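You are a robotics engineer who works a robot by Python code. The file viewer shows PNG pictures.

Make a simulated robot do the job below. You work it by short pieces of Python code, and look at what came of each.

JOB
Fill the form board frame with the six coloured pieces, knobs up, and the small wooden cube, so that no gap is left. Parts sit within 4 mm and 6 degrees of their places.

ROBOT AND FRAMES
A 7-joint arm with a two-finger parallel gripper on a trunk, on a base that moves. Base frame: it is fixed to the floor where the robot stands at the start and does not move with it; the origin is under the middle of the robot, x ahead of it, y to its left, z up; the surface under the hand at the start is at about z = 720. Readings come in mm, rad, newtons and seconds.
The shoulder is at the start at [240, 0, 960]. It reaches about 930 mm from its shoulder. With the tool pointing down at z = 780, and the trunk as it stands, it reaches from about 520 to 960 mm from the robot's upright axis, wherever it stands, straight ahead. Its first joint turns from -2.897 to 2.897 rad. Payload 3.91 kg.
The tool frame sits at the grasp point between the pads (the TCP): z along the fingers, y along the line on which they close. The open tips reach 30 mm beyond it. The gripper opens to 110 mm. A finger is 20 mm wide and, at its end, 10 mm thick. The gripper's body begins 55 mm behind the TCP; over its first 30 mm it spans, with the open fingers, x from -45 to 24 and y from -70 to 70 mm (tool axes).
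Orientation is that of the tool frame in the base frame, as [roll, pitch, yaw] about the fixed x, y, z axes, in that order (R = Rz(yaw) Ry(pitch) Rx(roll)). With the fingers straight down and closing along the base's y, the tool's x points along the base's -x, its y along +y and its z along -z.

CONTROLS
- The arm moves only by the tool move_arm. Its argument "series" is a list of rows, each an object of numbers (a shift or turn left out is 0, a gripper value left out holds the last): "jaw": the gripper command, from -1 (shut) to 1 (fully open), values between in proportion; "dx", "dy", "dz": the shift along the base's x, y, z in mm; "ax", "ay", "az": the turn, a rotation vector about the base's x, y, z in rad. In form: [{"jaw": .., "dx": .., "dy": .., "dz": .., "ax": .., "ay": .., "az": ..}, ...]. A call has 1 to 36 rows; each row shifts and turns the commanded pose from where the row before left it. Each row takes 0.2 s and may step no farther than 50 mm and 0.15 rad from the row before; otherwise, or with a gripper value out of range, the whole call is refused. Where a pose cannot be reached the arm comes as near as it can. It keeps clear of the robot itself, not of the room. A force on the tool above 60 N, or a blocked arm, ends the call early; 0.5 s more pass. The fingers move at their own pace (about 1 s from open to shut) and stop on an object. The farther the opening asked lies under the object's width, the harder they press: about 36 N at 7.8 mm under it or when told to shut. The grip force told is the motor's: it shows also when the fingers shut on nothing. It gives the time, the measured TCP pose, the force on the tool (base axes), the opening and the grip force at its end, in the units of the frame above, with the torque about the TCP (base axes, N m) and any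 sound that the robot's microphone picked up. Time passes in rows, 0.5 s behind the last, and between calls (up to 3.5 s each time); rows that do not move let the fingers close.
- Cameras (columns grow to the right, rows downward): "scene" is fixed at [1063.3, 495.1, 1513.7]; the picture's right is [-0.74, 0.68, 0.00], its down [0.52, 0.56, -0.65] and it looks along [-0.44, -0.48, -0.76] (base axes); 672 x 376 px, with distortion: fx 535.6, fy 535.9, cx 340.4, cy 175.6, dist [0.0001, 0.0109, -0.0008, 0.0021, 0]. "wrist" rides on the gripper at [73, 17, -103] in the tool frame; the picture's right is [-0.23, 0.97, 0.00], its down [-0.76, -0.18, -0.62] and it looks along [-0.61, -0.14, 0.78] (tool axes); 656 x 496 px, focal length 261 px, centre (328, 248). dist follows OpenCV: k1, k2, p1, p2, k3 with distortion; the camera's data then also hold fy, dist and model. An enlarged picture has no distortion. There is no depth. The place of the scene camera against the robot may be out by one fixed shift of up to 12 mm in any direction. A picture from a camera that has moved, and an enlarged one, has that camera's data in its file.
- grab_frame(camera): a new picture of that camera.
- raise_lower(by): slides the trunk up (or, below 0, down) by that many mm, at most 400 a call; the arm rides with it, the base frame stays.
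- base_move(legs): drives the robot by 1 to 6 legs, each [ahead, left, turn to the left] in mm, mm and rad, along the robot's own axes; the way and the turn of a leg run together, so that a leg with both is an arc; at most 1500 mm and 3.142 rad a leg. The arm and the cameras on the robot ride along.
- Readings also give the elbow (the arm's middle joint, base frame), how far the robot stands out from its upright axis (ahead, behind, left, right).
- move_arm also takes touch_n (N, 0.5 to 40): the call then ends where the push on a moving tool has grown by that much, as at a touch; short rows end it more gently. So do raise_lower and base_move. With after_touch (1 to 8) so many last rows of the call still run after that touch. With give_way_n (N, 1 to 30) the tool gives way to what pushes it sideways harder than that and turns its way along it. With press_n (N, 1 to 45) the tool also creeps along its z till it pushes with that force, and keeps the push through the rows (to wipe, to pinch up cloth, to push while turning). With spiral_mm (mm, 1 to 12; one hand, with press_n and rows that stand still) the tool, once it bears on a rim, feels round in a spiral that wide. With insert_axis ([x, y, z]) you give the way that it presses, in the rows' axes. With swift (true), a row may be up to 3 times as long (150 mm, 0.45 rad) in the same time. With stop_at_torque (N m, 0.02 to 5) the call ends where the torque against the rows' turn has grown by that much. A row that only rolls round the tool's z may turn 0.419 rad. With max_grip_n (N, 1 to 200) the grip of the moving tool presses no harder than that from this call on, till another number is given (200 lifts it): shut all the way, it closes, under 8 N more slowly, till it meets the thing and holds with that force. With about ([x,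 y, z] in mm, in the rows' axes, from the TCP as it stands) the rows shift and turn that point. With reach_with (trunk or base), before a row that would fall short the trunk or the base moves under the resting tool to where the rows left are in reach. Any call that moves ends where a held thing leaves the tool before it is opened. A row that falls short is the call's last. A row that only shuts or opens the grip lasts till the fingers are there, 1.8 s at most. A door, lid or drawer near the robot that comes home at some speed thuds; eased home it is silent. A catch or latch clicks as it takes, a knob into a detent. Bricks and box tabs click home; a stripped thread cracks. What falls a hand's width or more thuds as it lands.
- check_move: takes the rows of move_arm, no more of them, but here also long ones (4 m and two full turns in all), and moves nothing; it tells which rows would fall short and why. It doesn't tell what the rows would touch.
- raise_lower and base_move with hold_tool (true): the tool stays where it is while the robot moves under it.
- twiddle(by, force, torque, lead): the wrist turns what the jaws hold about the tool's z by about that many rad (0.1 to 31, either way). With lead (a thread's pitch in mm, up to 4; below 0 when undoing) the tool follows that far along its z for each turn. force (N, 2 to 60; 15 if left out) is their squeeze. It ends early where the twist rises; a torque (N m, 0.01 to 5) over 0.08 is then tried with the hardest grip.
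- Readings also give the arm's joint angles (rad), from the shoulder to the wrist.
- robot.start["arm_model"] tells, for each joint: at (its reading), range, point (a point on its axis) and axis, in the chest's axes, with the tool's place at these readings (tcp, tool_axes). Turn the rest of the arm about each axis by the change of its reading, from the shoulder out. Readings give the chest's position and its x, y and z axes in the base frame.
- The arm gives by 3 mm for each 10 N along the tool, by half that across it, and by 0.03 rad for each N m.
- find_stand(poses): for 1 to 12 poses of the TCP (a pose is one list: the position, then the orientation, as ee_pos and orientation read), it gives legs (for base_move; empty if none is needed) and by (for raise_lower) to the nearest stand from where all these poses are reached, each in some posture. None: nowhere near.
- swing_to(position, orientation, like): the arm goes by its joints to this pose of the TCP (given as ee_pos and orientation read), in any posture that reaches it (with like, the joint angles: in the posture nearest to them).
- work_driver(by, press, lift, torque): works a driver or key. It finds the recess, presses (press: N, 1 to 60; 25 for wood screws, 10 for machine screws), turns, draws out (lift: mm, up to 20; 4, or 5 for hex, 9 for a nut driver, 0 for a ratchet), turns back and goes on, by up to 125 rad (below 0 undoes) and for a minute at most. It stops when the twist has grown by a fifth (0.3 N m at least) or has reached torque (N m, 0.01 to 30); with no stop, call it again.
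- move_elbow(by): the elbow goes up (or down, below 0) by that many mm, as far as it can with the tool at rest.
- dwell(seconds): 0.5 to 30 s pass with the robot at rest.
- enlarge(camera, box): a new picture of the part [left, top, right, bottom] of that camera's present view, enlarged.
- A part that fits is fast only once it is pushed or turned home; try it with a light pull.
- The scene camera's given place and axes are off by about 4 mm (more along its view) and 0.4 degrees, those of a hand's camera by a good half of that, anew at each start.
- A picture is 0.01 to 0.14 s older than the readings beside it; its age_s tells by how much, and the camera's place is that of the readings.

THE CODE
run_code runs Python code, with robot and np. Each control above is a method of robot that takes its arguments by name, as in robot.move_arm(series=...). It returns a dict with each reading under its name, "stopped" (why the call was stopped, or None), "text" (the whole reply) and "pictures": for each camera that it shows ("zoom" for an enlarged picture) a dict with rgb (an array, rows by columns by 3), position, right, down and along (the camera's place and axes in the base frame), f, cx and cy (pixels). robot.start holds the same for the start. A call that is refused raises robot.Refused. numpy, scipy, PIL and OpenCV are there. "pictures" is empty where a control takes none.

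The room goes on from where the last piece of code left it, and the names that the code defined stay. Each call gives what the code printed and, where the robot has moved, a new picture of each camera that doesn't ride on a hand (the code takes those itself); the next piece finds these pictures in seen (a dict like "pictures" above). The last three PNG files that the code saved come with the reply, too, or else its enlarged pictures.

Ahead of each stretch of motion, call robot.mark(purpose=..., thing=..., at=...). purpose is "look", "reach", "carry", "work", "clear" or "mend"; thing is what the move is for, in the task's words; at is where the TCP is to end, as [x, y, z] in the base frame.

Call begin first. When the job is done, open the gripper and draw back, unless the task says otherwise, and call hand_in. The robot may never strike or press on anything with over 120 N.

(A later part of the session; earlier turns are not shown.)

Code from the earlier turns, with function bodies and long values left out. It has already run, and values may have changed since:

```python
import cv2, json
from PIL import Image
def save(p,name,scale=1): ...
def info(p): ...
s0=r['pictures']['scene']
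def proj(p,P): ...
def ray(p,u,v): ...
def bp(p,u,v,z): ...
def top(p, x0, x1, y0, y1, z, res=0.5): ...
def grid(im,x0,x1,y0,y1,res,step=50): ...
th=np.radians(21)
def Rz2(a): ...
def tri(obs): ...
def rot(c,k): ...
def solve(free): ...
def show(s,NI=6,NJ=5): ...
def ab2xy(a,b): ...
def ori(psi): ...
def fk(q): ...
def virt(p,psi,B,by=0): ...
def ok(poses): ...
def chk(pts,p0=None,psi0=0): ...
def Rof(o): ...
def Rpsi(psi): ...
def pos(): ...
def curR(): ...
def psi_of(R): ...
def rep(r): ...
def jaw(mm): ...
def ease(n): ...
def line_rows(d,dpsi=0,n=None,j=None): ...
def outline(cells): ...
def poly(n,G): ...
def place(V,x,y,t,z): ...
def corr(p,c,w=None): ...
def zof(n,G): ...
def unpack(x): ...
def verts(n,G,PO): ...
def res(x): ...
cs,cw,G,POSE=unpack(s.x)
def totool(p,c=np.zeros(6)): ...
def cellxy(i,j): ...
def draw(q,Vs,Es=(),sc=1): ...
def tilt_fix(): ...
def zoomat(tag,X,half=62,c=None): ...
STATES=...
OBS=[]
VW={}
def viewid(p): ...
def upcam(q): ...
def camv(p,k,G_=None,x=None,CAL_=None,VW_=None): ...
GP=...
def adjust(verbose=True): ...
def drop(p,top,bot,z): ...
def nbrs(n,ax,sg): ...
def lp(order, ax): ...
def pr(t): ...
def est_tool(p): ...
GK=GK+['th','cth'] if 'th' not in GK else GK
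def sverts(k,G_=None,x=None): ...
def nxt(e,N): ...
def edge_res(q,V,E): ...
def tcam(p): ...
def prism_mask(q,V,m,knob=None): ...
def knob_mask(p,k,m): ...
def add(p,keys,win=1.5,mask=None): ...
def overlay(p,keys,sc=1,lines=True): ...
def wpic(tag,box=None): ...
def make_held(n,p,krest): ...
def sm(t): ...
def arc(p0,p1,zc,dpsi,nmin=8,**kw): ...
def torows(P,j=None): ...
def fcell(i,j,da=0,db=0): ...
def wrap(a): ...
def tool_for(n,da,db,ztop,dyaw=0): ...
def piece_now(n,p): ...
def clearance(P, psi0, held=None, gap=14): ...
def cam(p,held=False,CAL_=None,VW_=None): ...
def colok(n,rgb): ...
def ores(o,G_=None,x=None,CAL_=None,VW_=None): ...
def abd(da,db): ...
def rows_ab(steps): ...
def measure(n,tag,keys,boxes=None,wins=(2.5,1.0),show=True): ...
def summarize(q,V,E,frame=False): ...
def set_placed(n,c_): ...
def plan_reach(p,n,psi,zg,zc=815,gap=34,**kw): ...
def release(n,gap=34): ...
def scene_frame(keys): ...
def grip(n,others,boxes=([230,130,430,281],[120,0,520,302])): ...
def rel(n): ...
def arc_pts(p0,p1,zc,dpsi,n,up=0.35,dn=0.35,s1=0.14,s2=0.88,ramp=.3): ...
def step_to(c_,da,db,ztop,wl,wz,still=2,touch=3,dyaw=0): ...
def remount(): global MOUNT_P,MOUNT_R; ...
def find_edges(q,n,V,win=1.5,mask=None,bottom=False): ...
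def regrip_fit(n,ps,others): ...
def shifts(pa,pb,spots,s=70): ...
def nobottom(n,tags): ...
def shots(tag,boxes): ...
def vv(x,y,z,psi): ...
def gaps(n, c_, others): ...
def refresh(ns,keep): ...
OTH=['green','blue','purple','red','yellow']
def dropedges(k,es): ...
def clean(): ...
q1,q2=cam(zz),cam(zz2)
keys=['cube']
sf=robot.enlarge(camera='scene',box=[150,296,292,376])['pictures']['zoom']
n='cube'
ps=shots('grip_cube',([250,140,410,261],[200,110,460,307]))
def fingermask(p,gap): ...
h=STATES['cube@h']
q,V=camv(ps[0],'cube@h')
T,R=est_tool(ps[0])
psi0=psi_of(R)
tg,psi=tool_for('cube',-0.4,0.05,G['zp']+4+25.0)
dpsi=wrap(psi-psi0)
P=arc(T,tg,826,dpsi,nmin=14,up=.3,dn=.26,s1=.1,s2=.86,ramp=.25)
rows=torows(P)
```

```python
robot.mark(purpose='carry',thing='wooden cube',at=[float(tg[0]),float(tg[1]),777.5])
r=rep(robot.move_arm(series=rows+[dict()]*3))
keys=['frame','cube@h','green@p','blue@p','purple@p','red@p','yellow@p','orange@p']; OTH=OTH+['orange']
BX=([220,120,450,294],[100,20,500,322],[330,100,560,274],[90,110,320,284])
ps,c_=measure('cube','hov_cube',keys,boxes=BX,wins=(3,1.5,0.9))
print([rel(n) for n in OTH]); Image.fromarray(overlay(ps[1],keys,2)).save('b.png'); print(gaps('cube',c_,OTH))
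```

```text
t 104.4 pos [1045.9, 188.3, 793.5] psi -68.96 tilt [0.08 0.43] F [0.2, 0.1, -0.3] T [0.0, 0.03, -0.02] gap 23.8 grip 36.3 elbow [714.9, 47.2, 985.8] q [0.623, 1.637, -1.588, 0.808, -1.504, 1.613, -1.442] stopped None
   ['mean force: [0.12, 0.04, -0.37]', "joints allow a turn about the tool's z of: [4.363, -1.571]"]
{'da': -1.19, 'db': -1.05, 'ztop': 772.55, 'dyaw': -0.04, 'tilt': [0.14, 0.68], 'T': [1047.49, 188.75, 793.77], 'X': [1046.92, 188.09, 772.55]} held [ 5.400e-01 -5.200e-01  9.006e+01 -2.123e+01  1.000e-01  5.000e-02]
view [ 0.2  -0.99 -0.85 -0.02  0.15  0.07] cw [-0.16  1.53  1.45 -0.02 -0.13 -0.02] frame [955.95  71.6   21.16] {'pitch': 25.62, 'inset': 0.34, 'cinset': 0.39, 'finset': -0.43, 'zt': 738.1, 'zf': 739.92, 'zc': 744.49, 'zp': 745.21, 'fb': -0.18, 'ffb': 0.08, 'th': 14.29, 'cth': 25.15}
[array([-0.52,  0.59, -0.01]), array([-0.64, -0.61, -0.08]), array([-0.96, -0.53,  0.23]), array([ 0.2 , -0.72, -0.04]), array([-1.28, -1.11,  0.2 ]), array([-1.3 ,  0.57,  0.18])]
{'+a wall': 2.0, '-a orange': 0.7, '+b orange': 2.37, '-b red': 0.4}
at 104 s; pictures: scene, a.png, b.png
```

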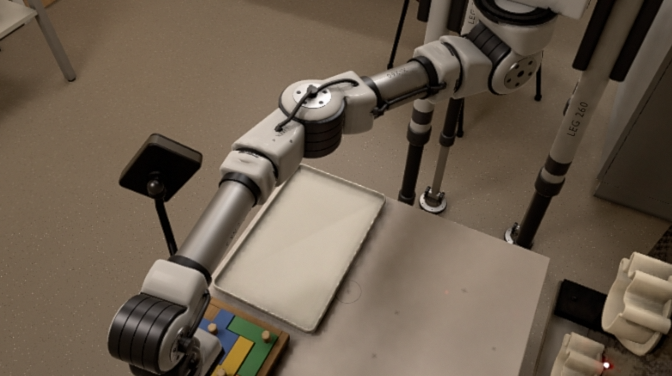

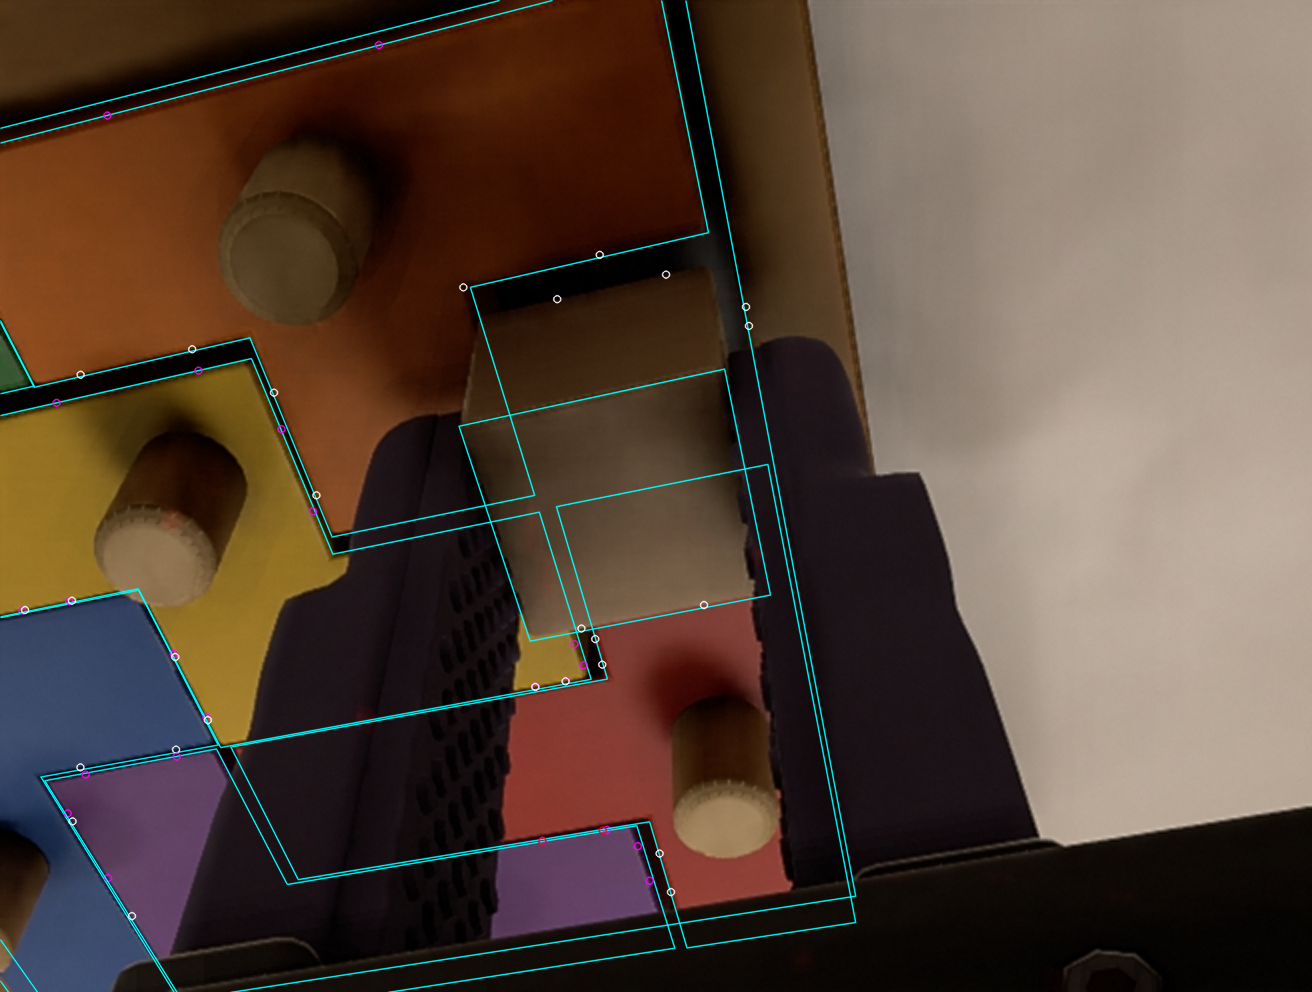

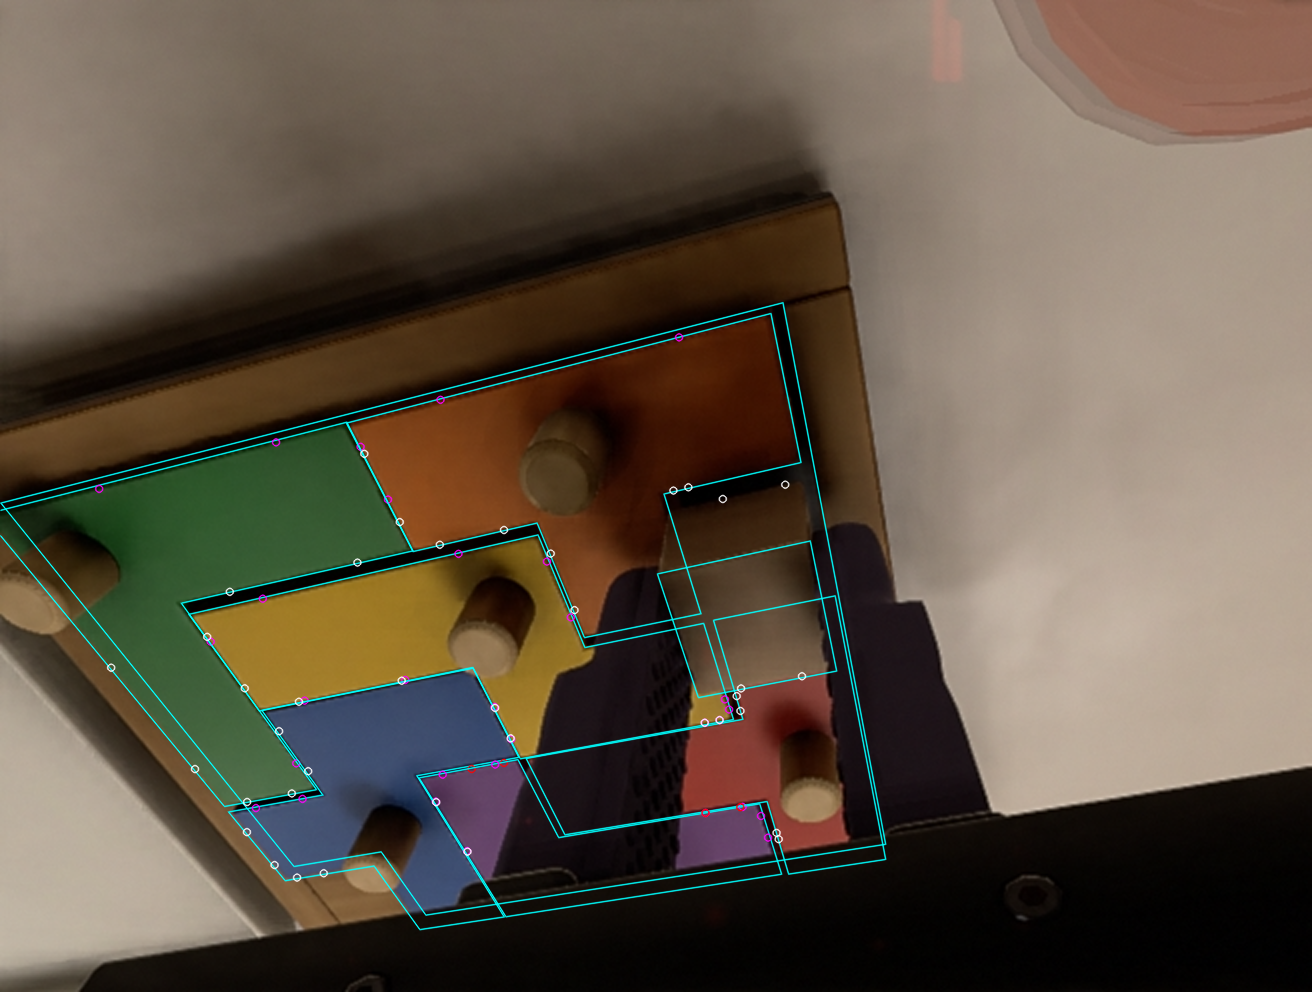

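```python
r=step_to(c_,-0.25,0.1,756.2,[.6,.4,0,0,0,0,0,0],[0,.04,.1,.18,.22,.22,.16,.08],touch=3.5)
ps,c_=measure('cube','cube2',keys,boxes=BX,wins=(2.5,0.9)); print(gaps('cube',c_,OTH))
```

```text
step [  0.94   1.15 -16.35   0.  ]
t 106.6 pos [1047.8, 191.1, 778.3] psi -68.96 tilt [0.08 0.43] F [-0.4, -0.5, -0.6] T [-0.01, 0.02, 0.03] gap 23.8 grip 36.0 elbow [716.6, 49.9, 975.1] q [0.618, 1.616, -1.597, 0.803, -1.515, 1.592, -1.443] stopped None
   ['mean force: [0.09, 0.21, 0.27]', "joints allow a turn about the tool's z of: [4.363, -1.571]"]
{'da': 0.51, 'db': -0.05, 'ztop': 757.03, 'dyaw': -0.03, 'tilt': [0.23, 0.54], 'T': [1048.65, 190.28, 778.25], 'X': [1048.14, 189.65, 757.03]} held [ 5.400e-01 -5.200e-01  9.009e+01 -2.122e+01  8.000e-02  5.000e-02]
view [ 0.2  -0.5  -0.78 -0.01 -0.03 -0.  ] cw [-0.18  1.54  1.46 -0.03 -0.12 -0.02] frame [955.95  71.63  21.16] {'pitch': 25.61, 'inset': 0.34, 'cinset': 0.38, 'finset': -0.43, 'zt': 738.11, 'zf': 739.93, 'zc': 744.51, 'zp': 745.22, 'fb': -0.17, 'ffb': 0.08, 'th': 14.29, 'cth': 25.15}
{'+a wall': 0.3, '-a orange': 2.42, '+b orange': 1.36, '-b red': 1.37}
at 107 s; pictures: scene, a.png
```

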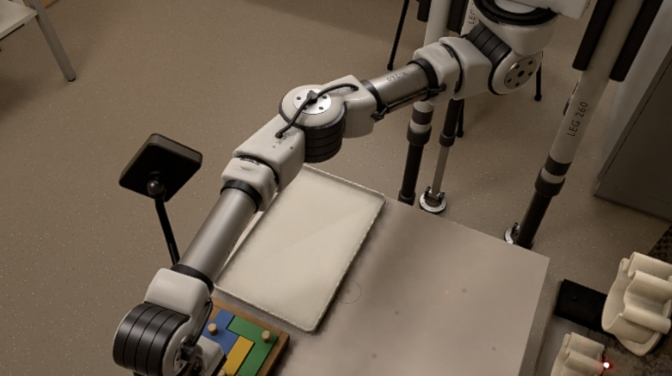

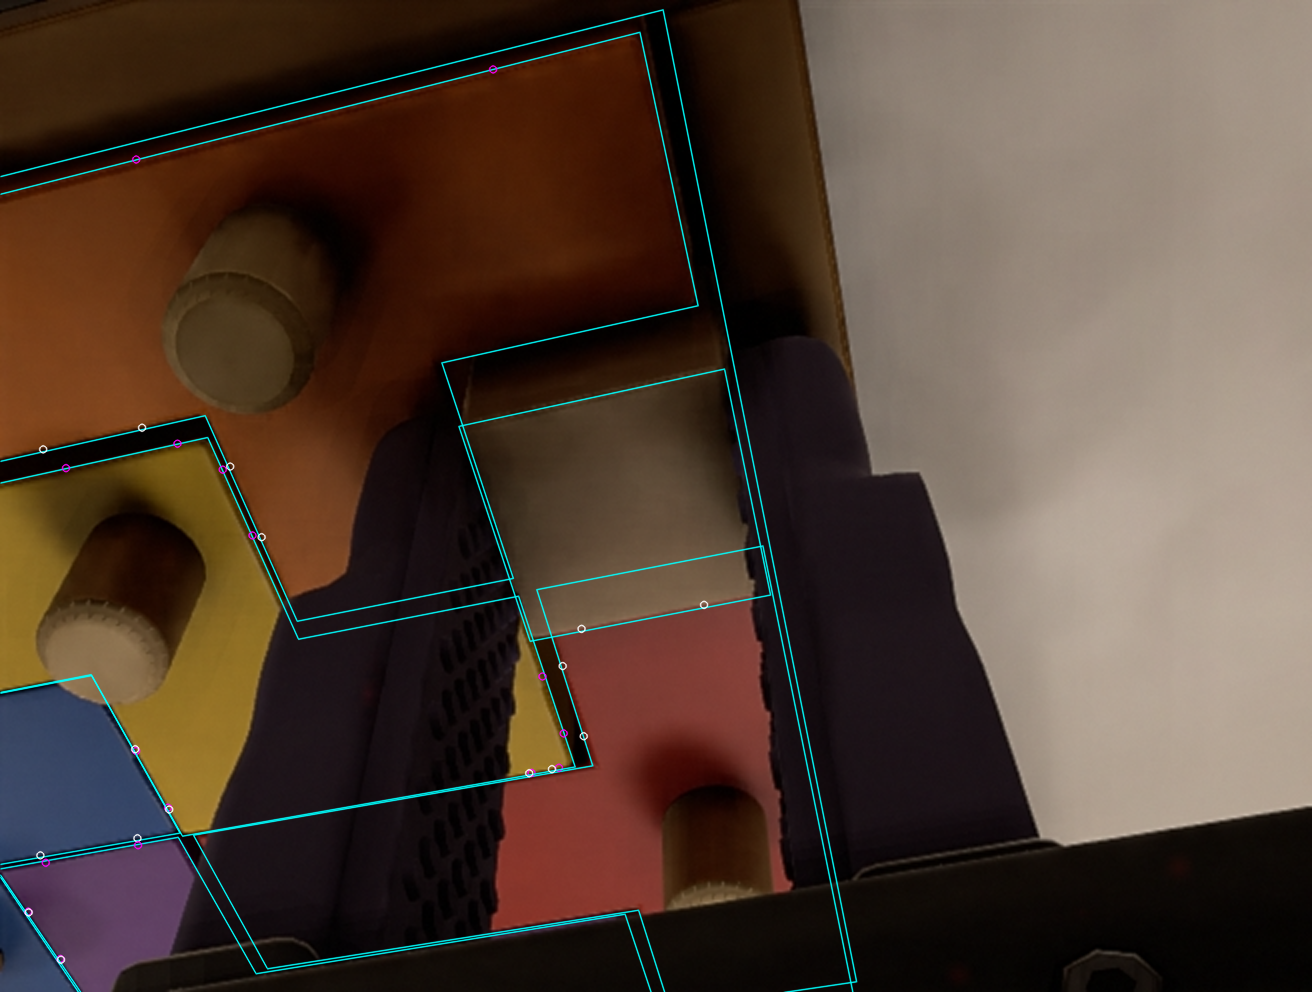

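```python
r=rep(robot.move_arm(series=rows_ab([(-0.3,0,-0.6),(-0.1,0,-0.5),(0,0,-0.3)]),touch_n=3))
G['zq']=756.0; GP['zq']=(756,3); GK=GK+['zq']; 
for o in OBS: o.pop('J',None)
set_placed('cube',c_)
T=pos(); tg=np.array([965,190,905.])
s=np.linspace(0,1,10); P=np.c_[T[0]+(tg[0]-T[0])*sm((s-.25)/.75),T[1]+(tg[1]-T[1])*sm((s-.25)/.75),T[2]+(tg[2]-T[2])*sm(s),0*s]
rows=torows(P); rows[4]['jaw']=1.0; print(robot.check_move(series=rows)['text'],P[:,2].round())
robot.mark(purpose='clear',thing='wooden cube',at=[float(v) for v in tg])
r=rep(robot.move_arm(series=[dict(jaw=jaw(38))]+rows+[dict()]*2))
wf=wpic('final'); save(wf,'b.png',1.5)
keys=['frame']+[n+'@p' for n in OTH+['cube']]
refresh(OTH,lambda p:False)
pf=zoomat('final',[*fcell(2.5,2),745],125); save(pf,'c.png',2)
```

```text
t 107.6 pos [1047.1, 189.8, 777.3] psi -68.96 tilt [0.08 0.43] F [-0.3, 0.4, -0.2] T [0.01, 0.0, 0.02] gap 23.8 grip 36.0 elbow [717.9, 50.8, 974.1] q [0.625, 1.616, -1.597, 0.817, -1.515, 1.59, -1.436] stopped None
   ["joints allow a turn about the tool's z of: [4.363, -1.571]"]
every row is in reach [777. 782. 793. 810. 831. 852. 872. 889. 901. 905.]
t 110.5 pos [964.9, 190.9, 905.0] psi -69.02 tilt [0.15 0.09] F [0.5, -0.3, 0.3] T [0.03, 0.01, -0.01] gap 110.1 grip 0.0 elbow [679.7, -25.9, 1043.7] q [0.852, 1.794, -1.468, 1.262, -1.384, 1.733, -1.19] stopped None
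   ['mean force: [-0.26, -0.29, 0.37]', "joints allow a turn about the tool's z of: [4.363, -1.745]"]
at 111 s; pictures: scene, b.png, c.png
```

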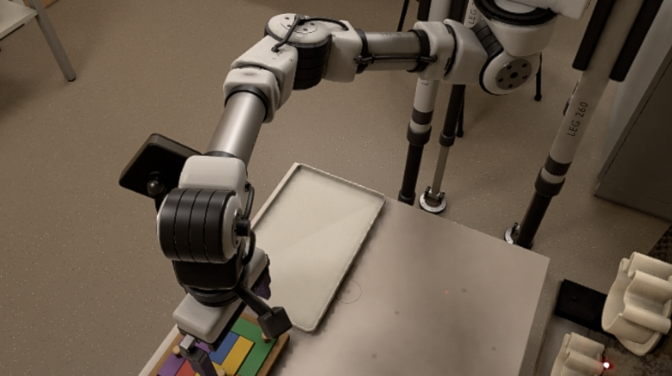

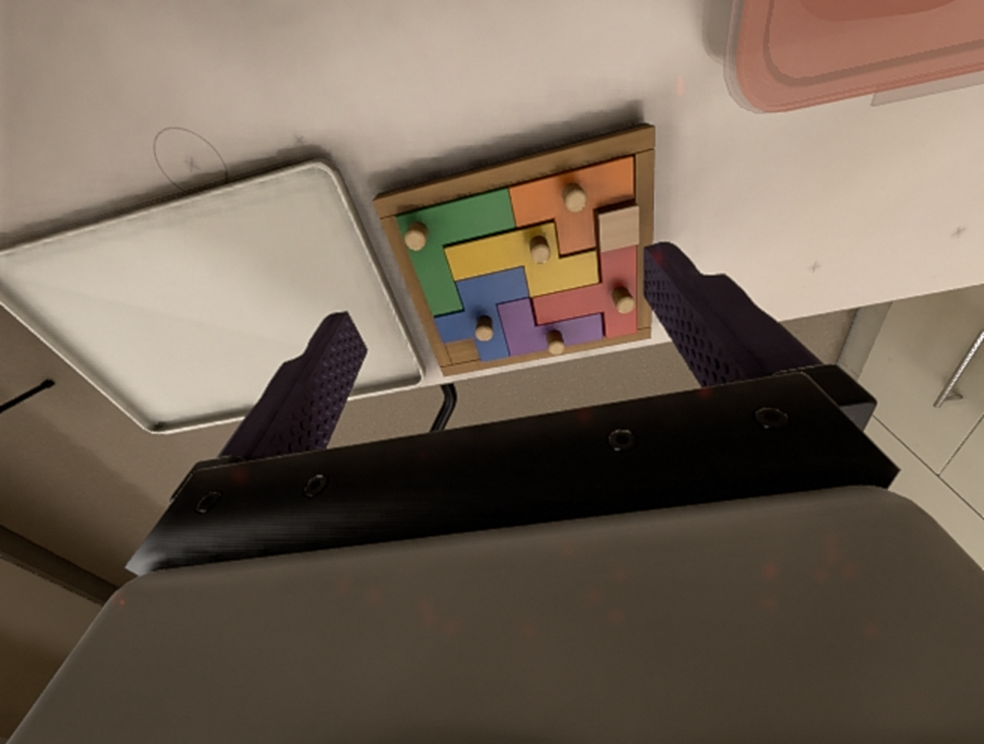

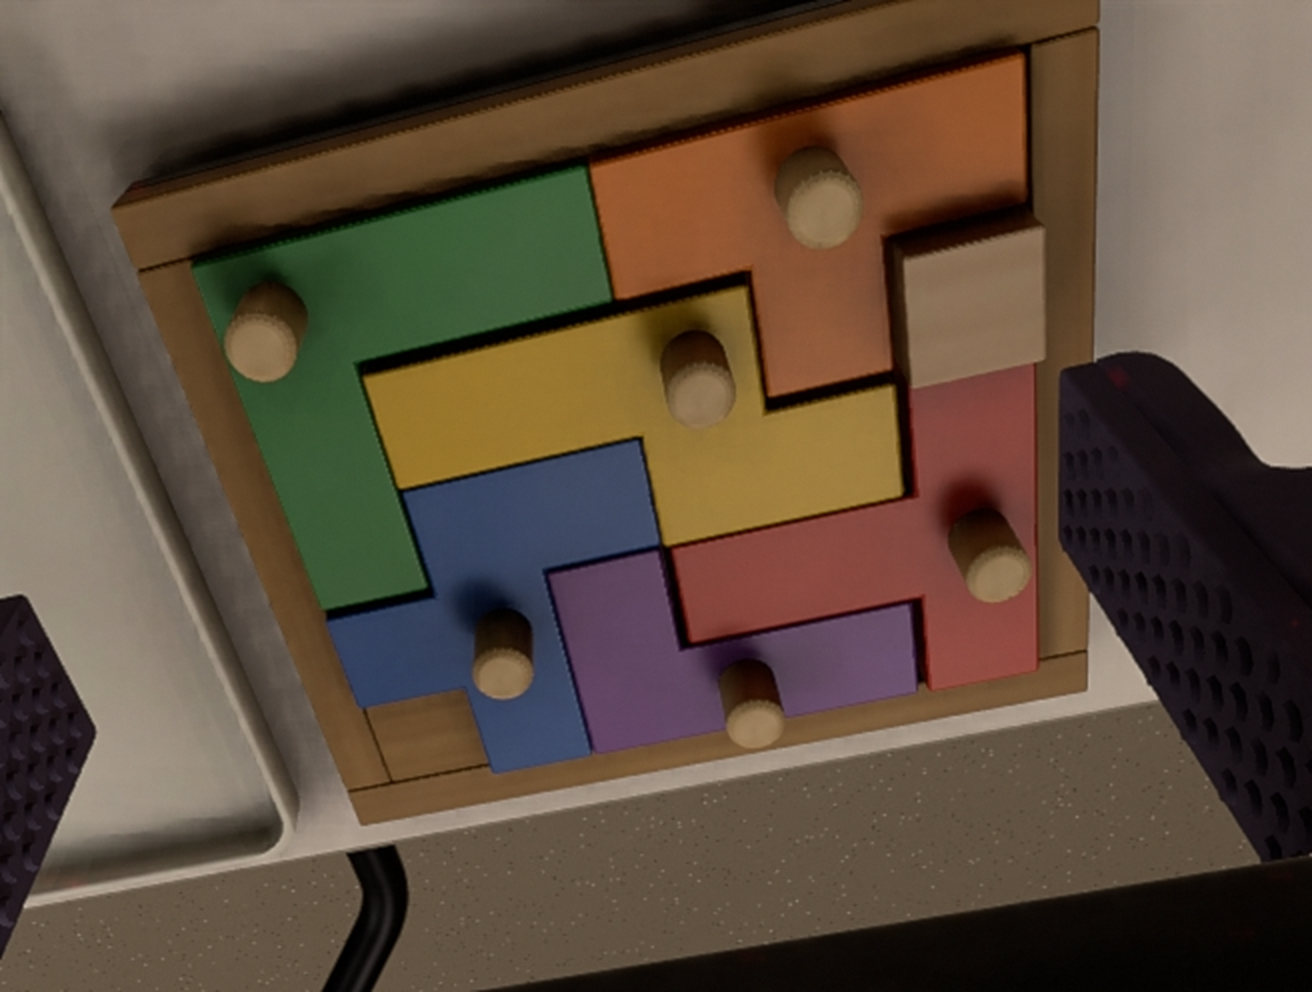

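```python
pp=[pf,zoomat('final',[*fcell(4.3,3),750],60),zoomat('final',[*fcell(1,3),745],65),zoomat('final',[*fcell(1,1),745],60),zoomat('final',[*fcell(4,1),745],60)]
for win in(2.5,1.0):
    for p in pp: add(p,keys,win)
    adjust(False)
for n in OTH+['cube']: print(n,'along, across (mm), turn (deg):',rel(n))
print({k:round(G[k],1) for k in('zf','zp','zq','th','cth')},'frame',STATES['frame']['x'].round(1))
Image.fromarray(overlay(pp[1],keys,2)).save('a.png')
s1=robot.grab_frame(camera='scene')['pictures']['scene']
Image.fromarray(np.vstack([s0['rgb'],s1['rgb']])).save('b.png')
```

```text
green along, across (mm), turn (deg): [-0.39  0.52  0.06]
blue along, across (mm), turn (deg): [-0.4  -0.76  0.05]
purple along, across (mm), turn (deg): [-1.57 -0.53  0.43]
red along, across (mm), turn (deg): [ 0.04 -0.38  0.31]
yellow along, across (mm), turn (deg): [-1.03 -1.3   0.11]
orange along, across (mm), turn (deg): [-0.98  0.59  0.17]
cube along, across (mm), turn (deg): [-0.72  0.3   0.04]
{'zf': 740.0, 'zp': 745.3, 'zq': 755.5, 'th': 14.3, 'cth': 25.1} frame [955.9  71.6  21.2]
at 111 s; pictures: a.png, b.png
```

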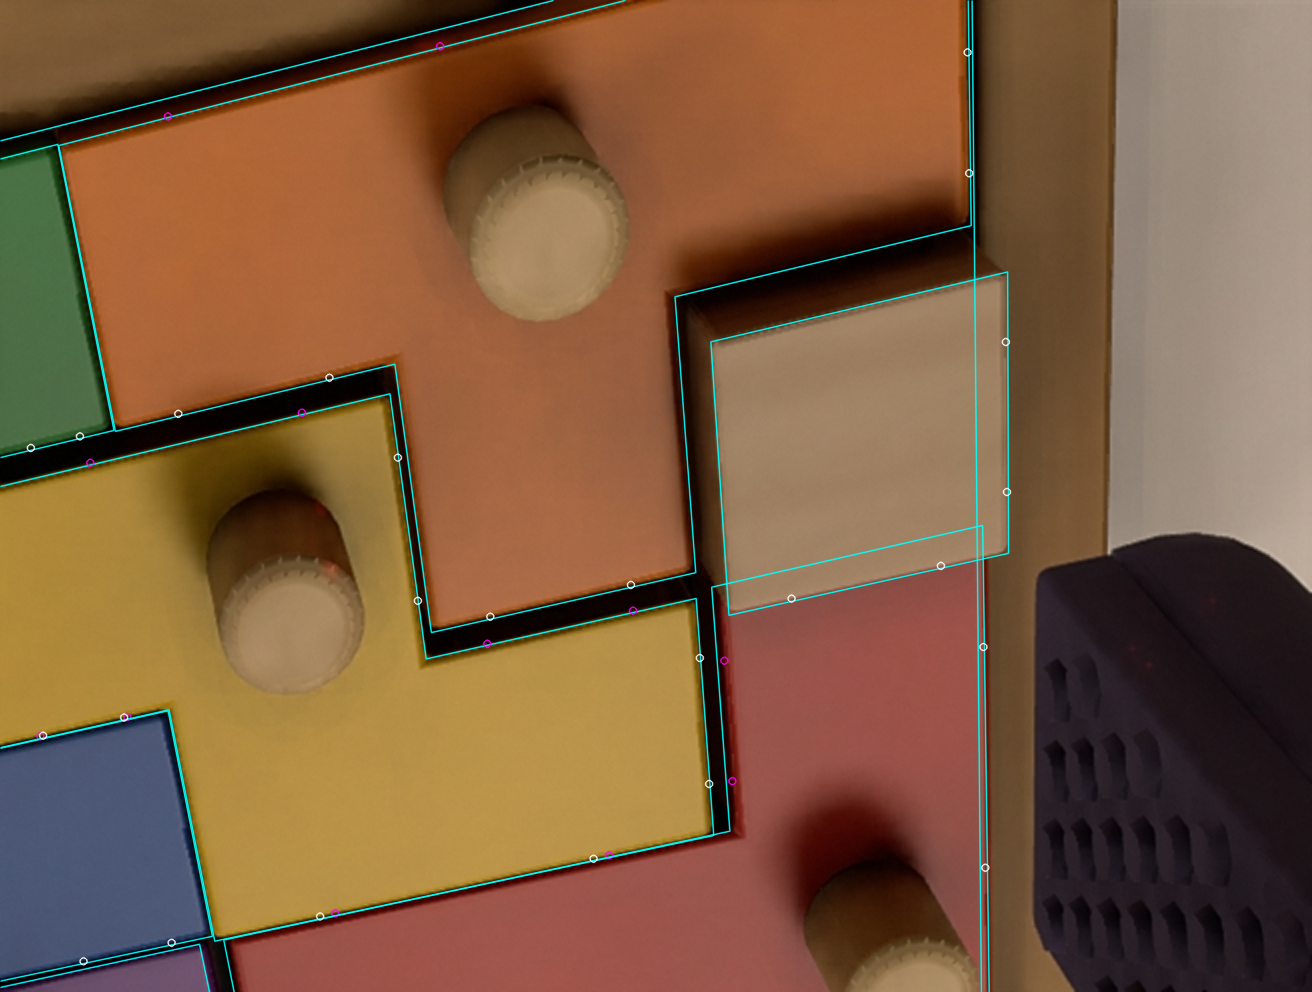

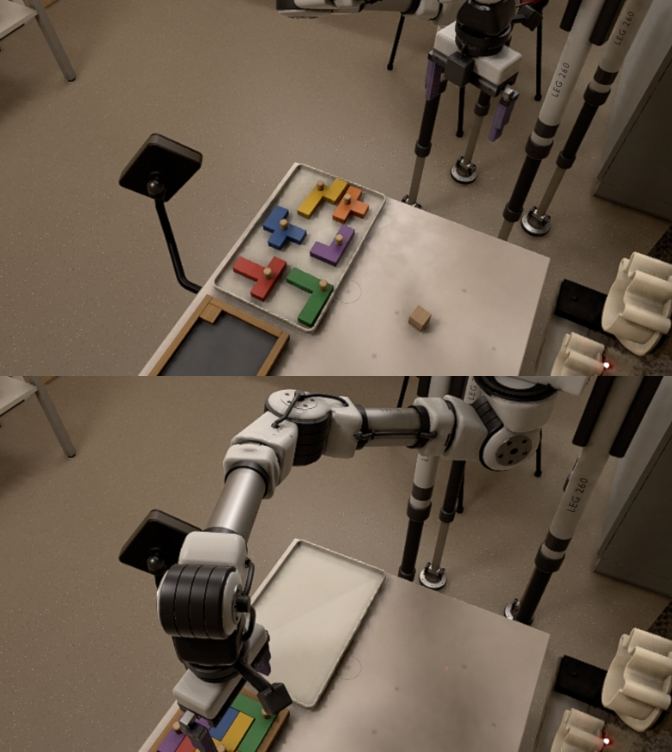

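Request:
hand_in()

```text
Handed in.
```

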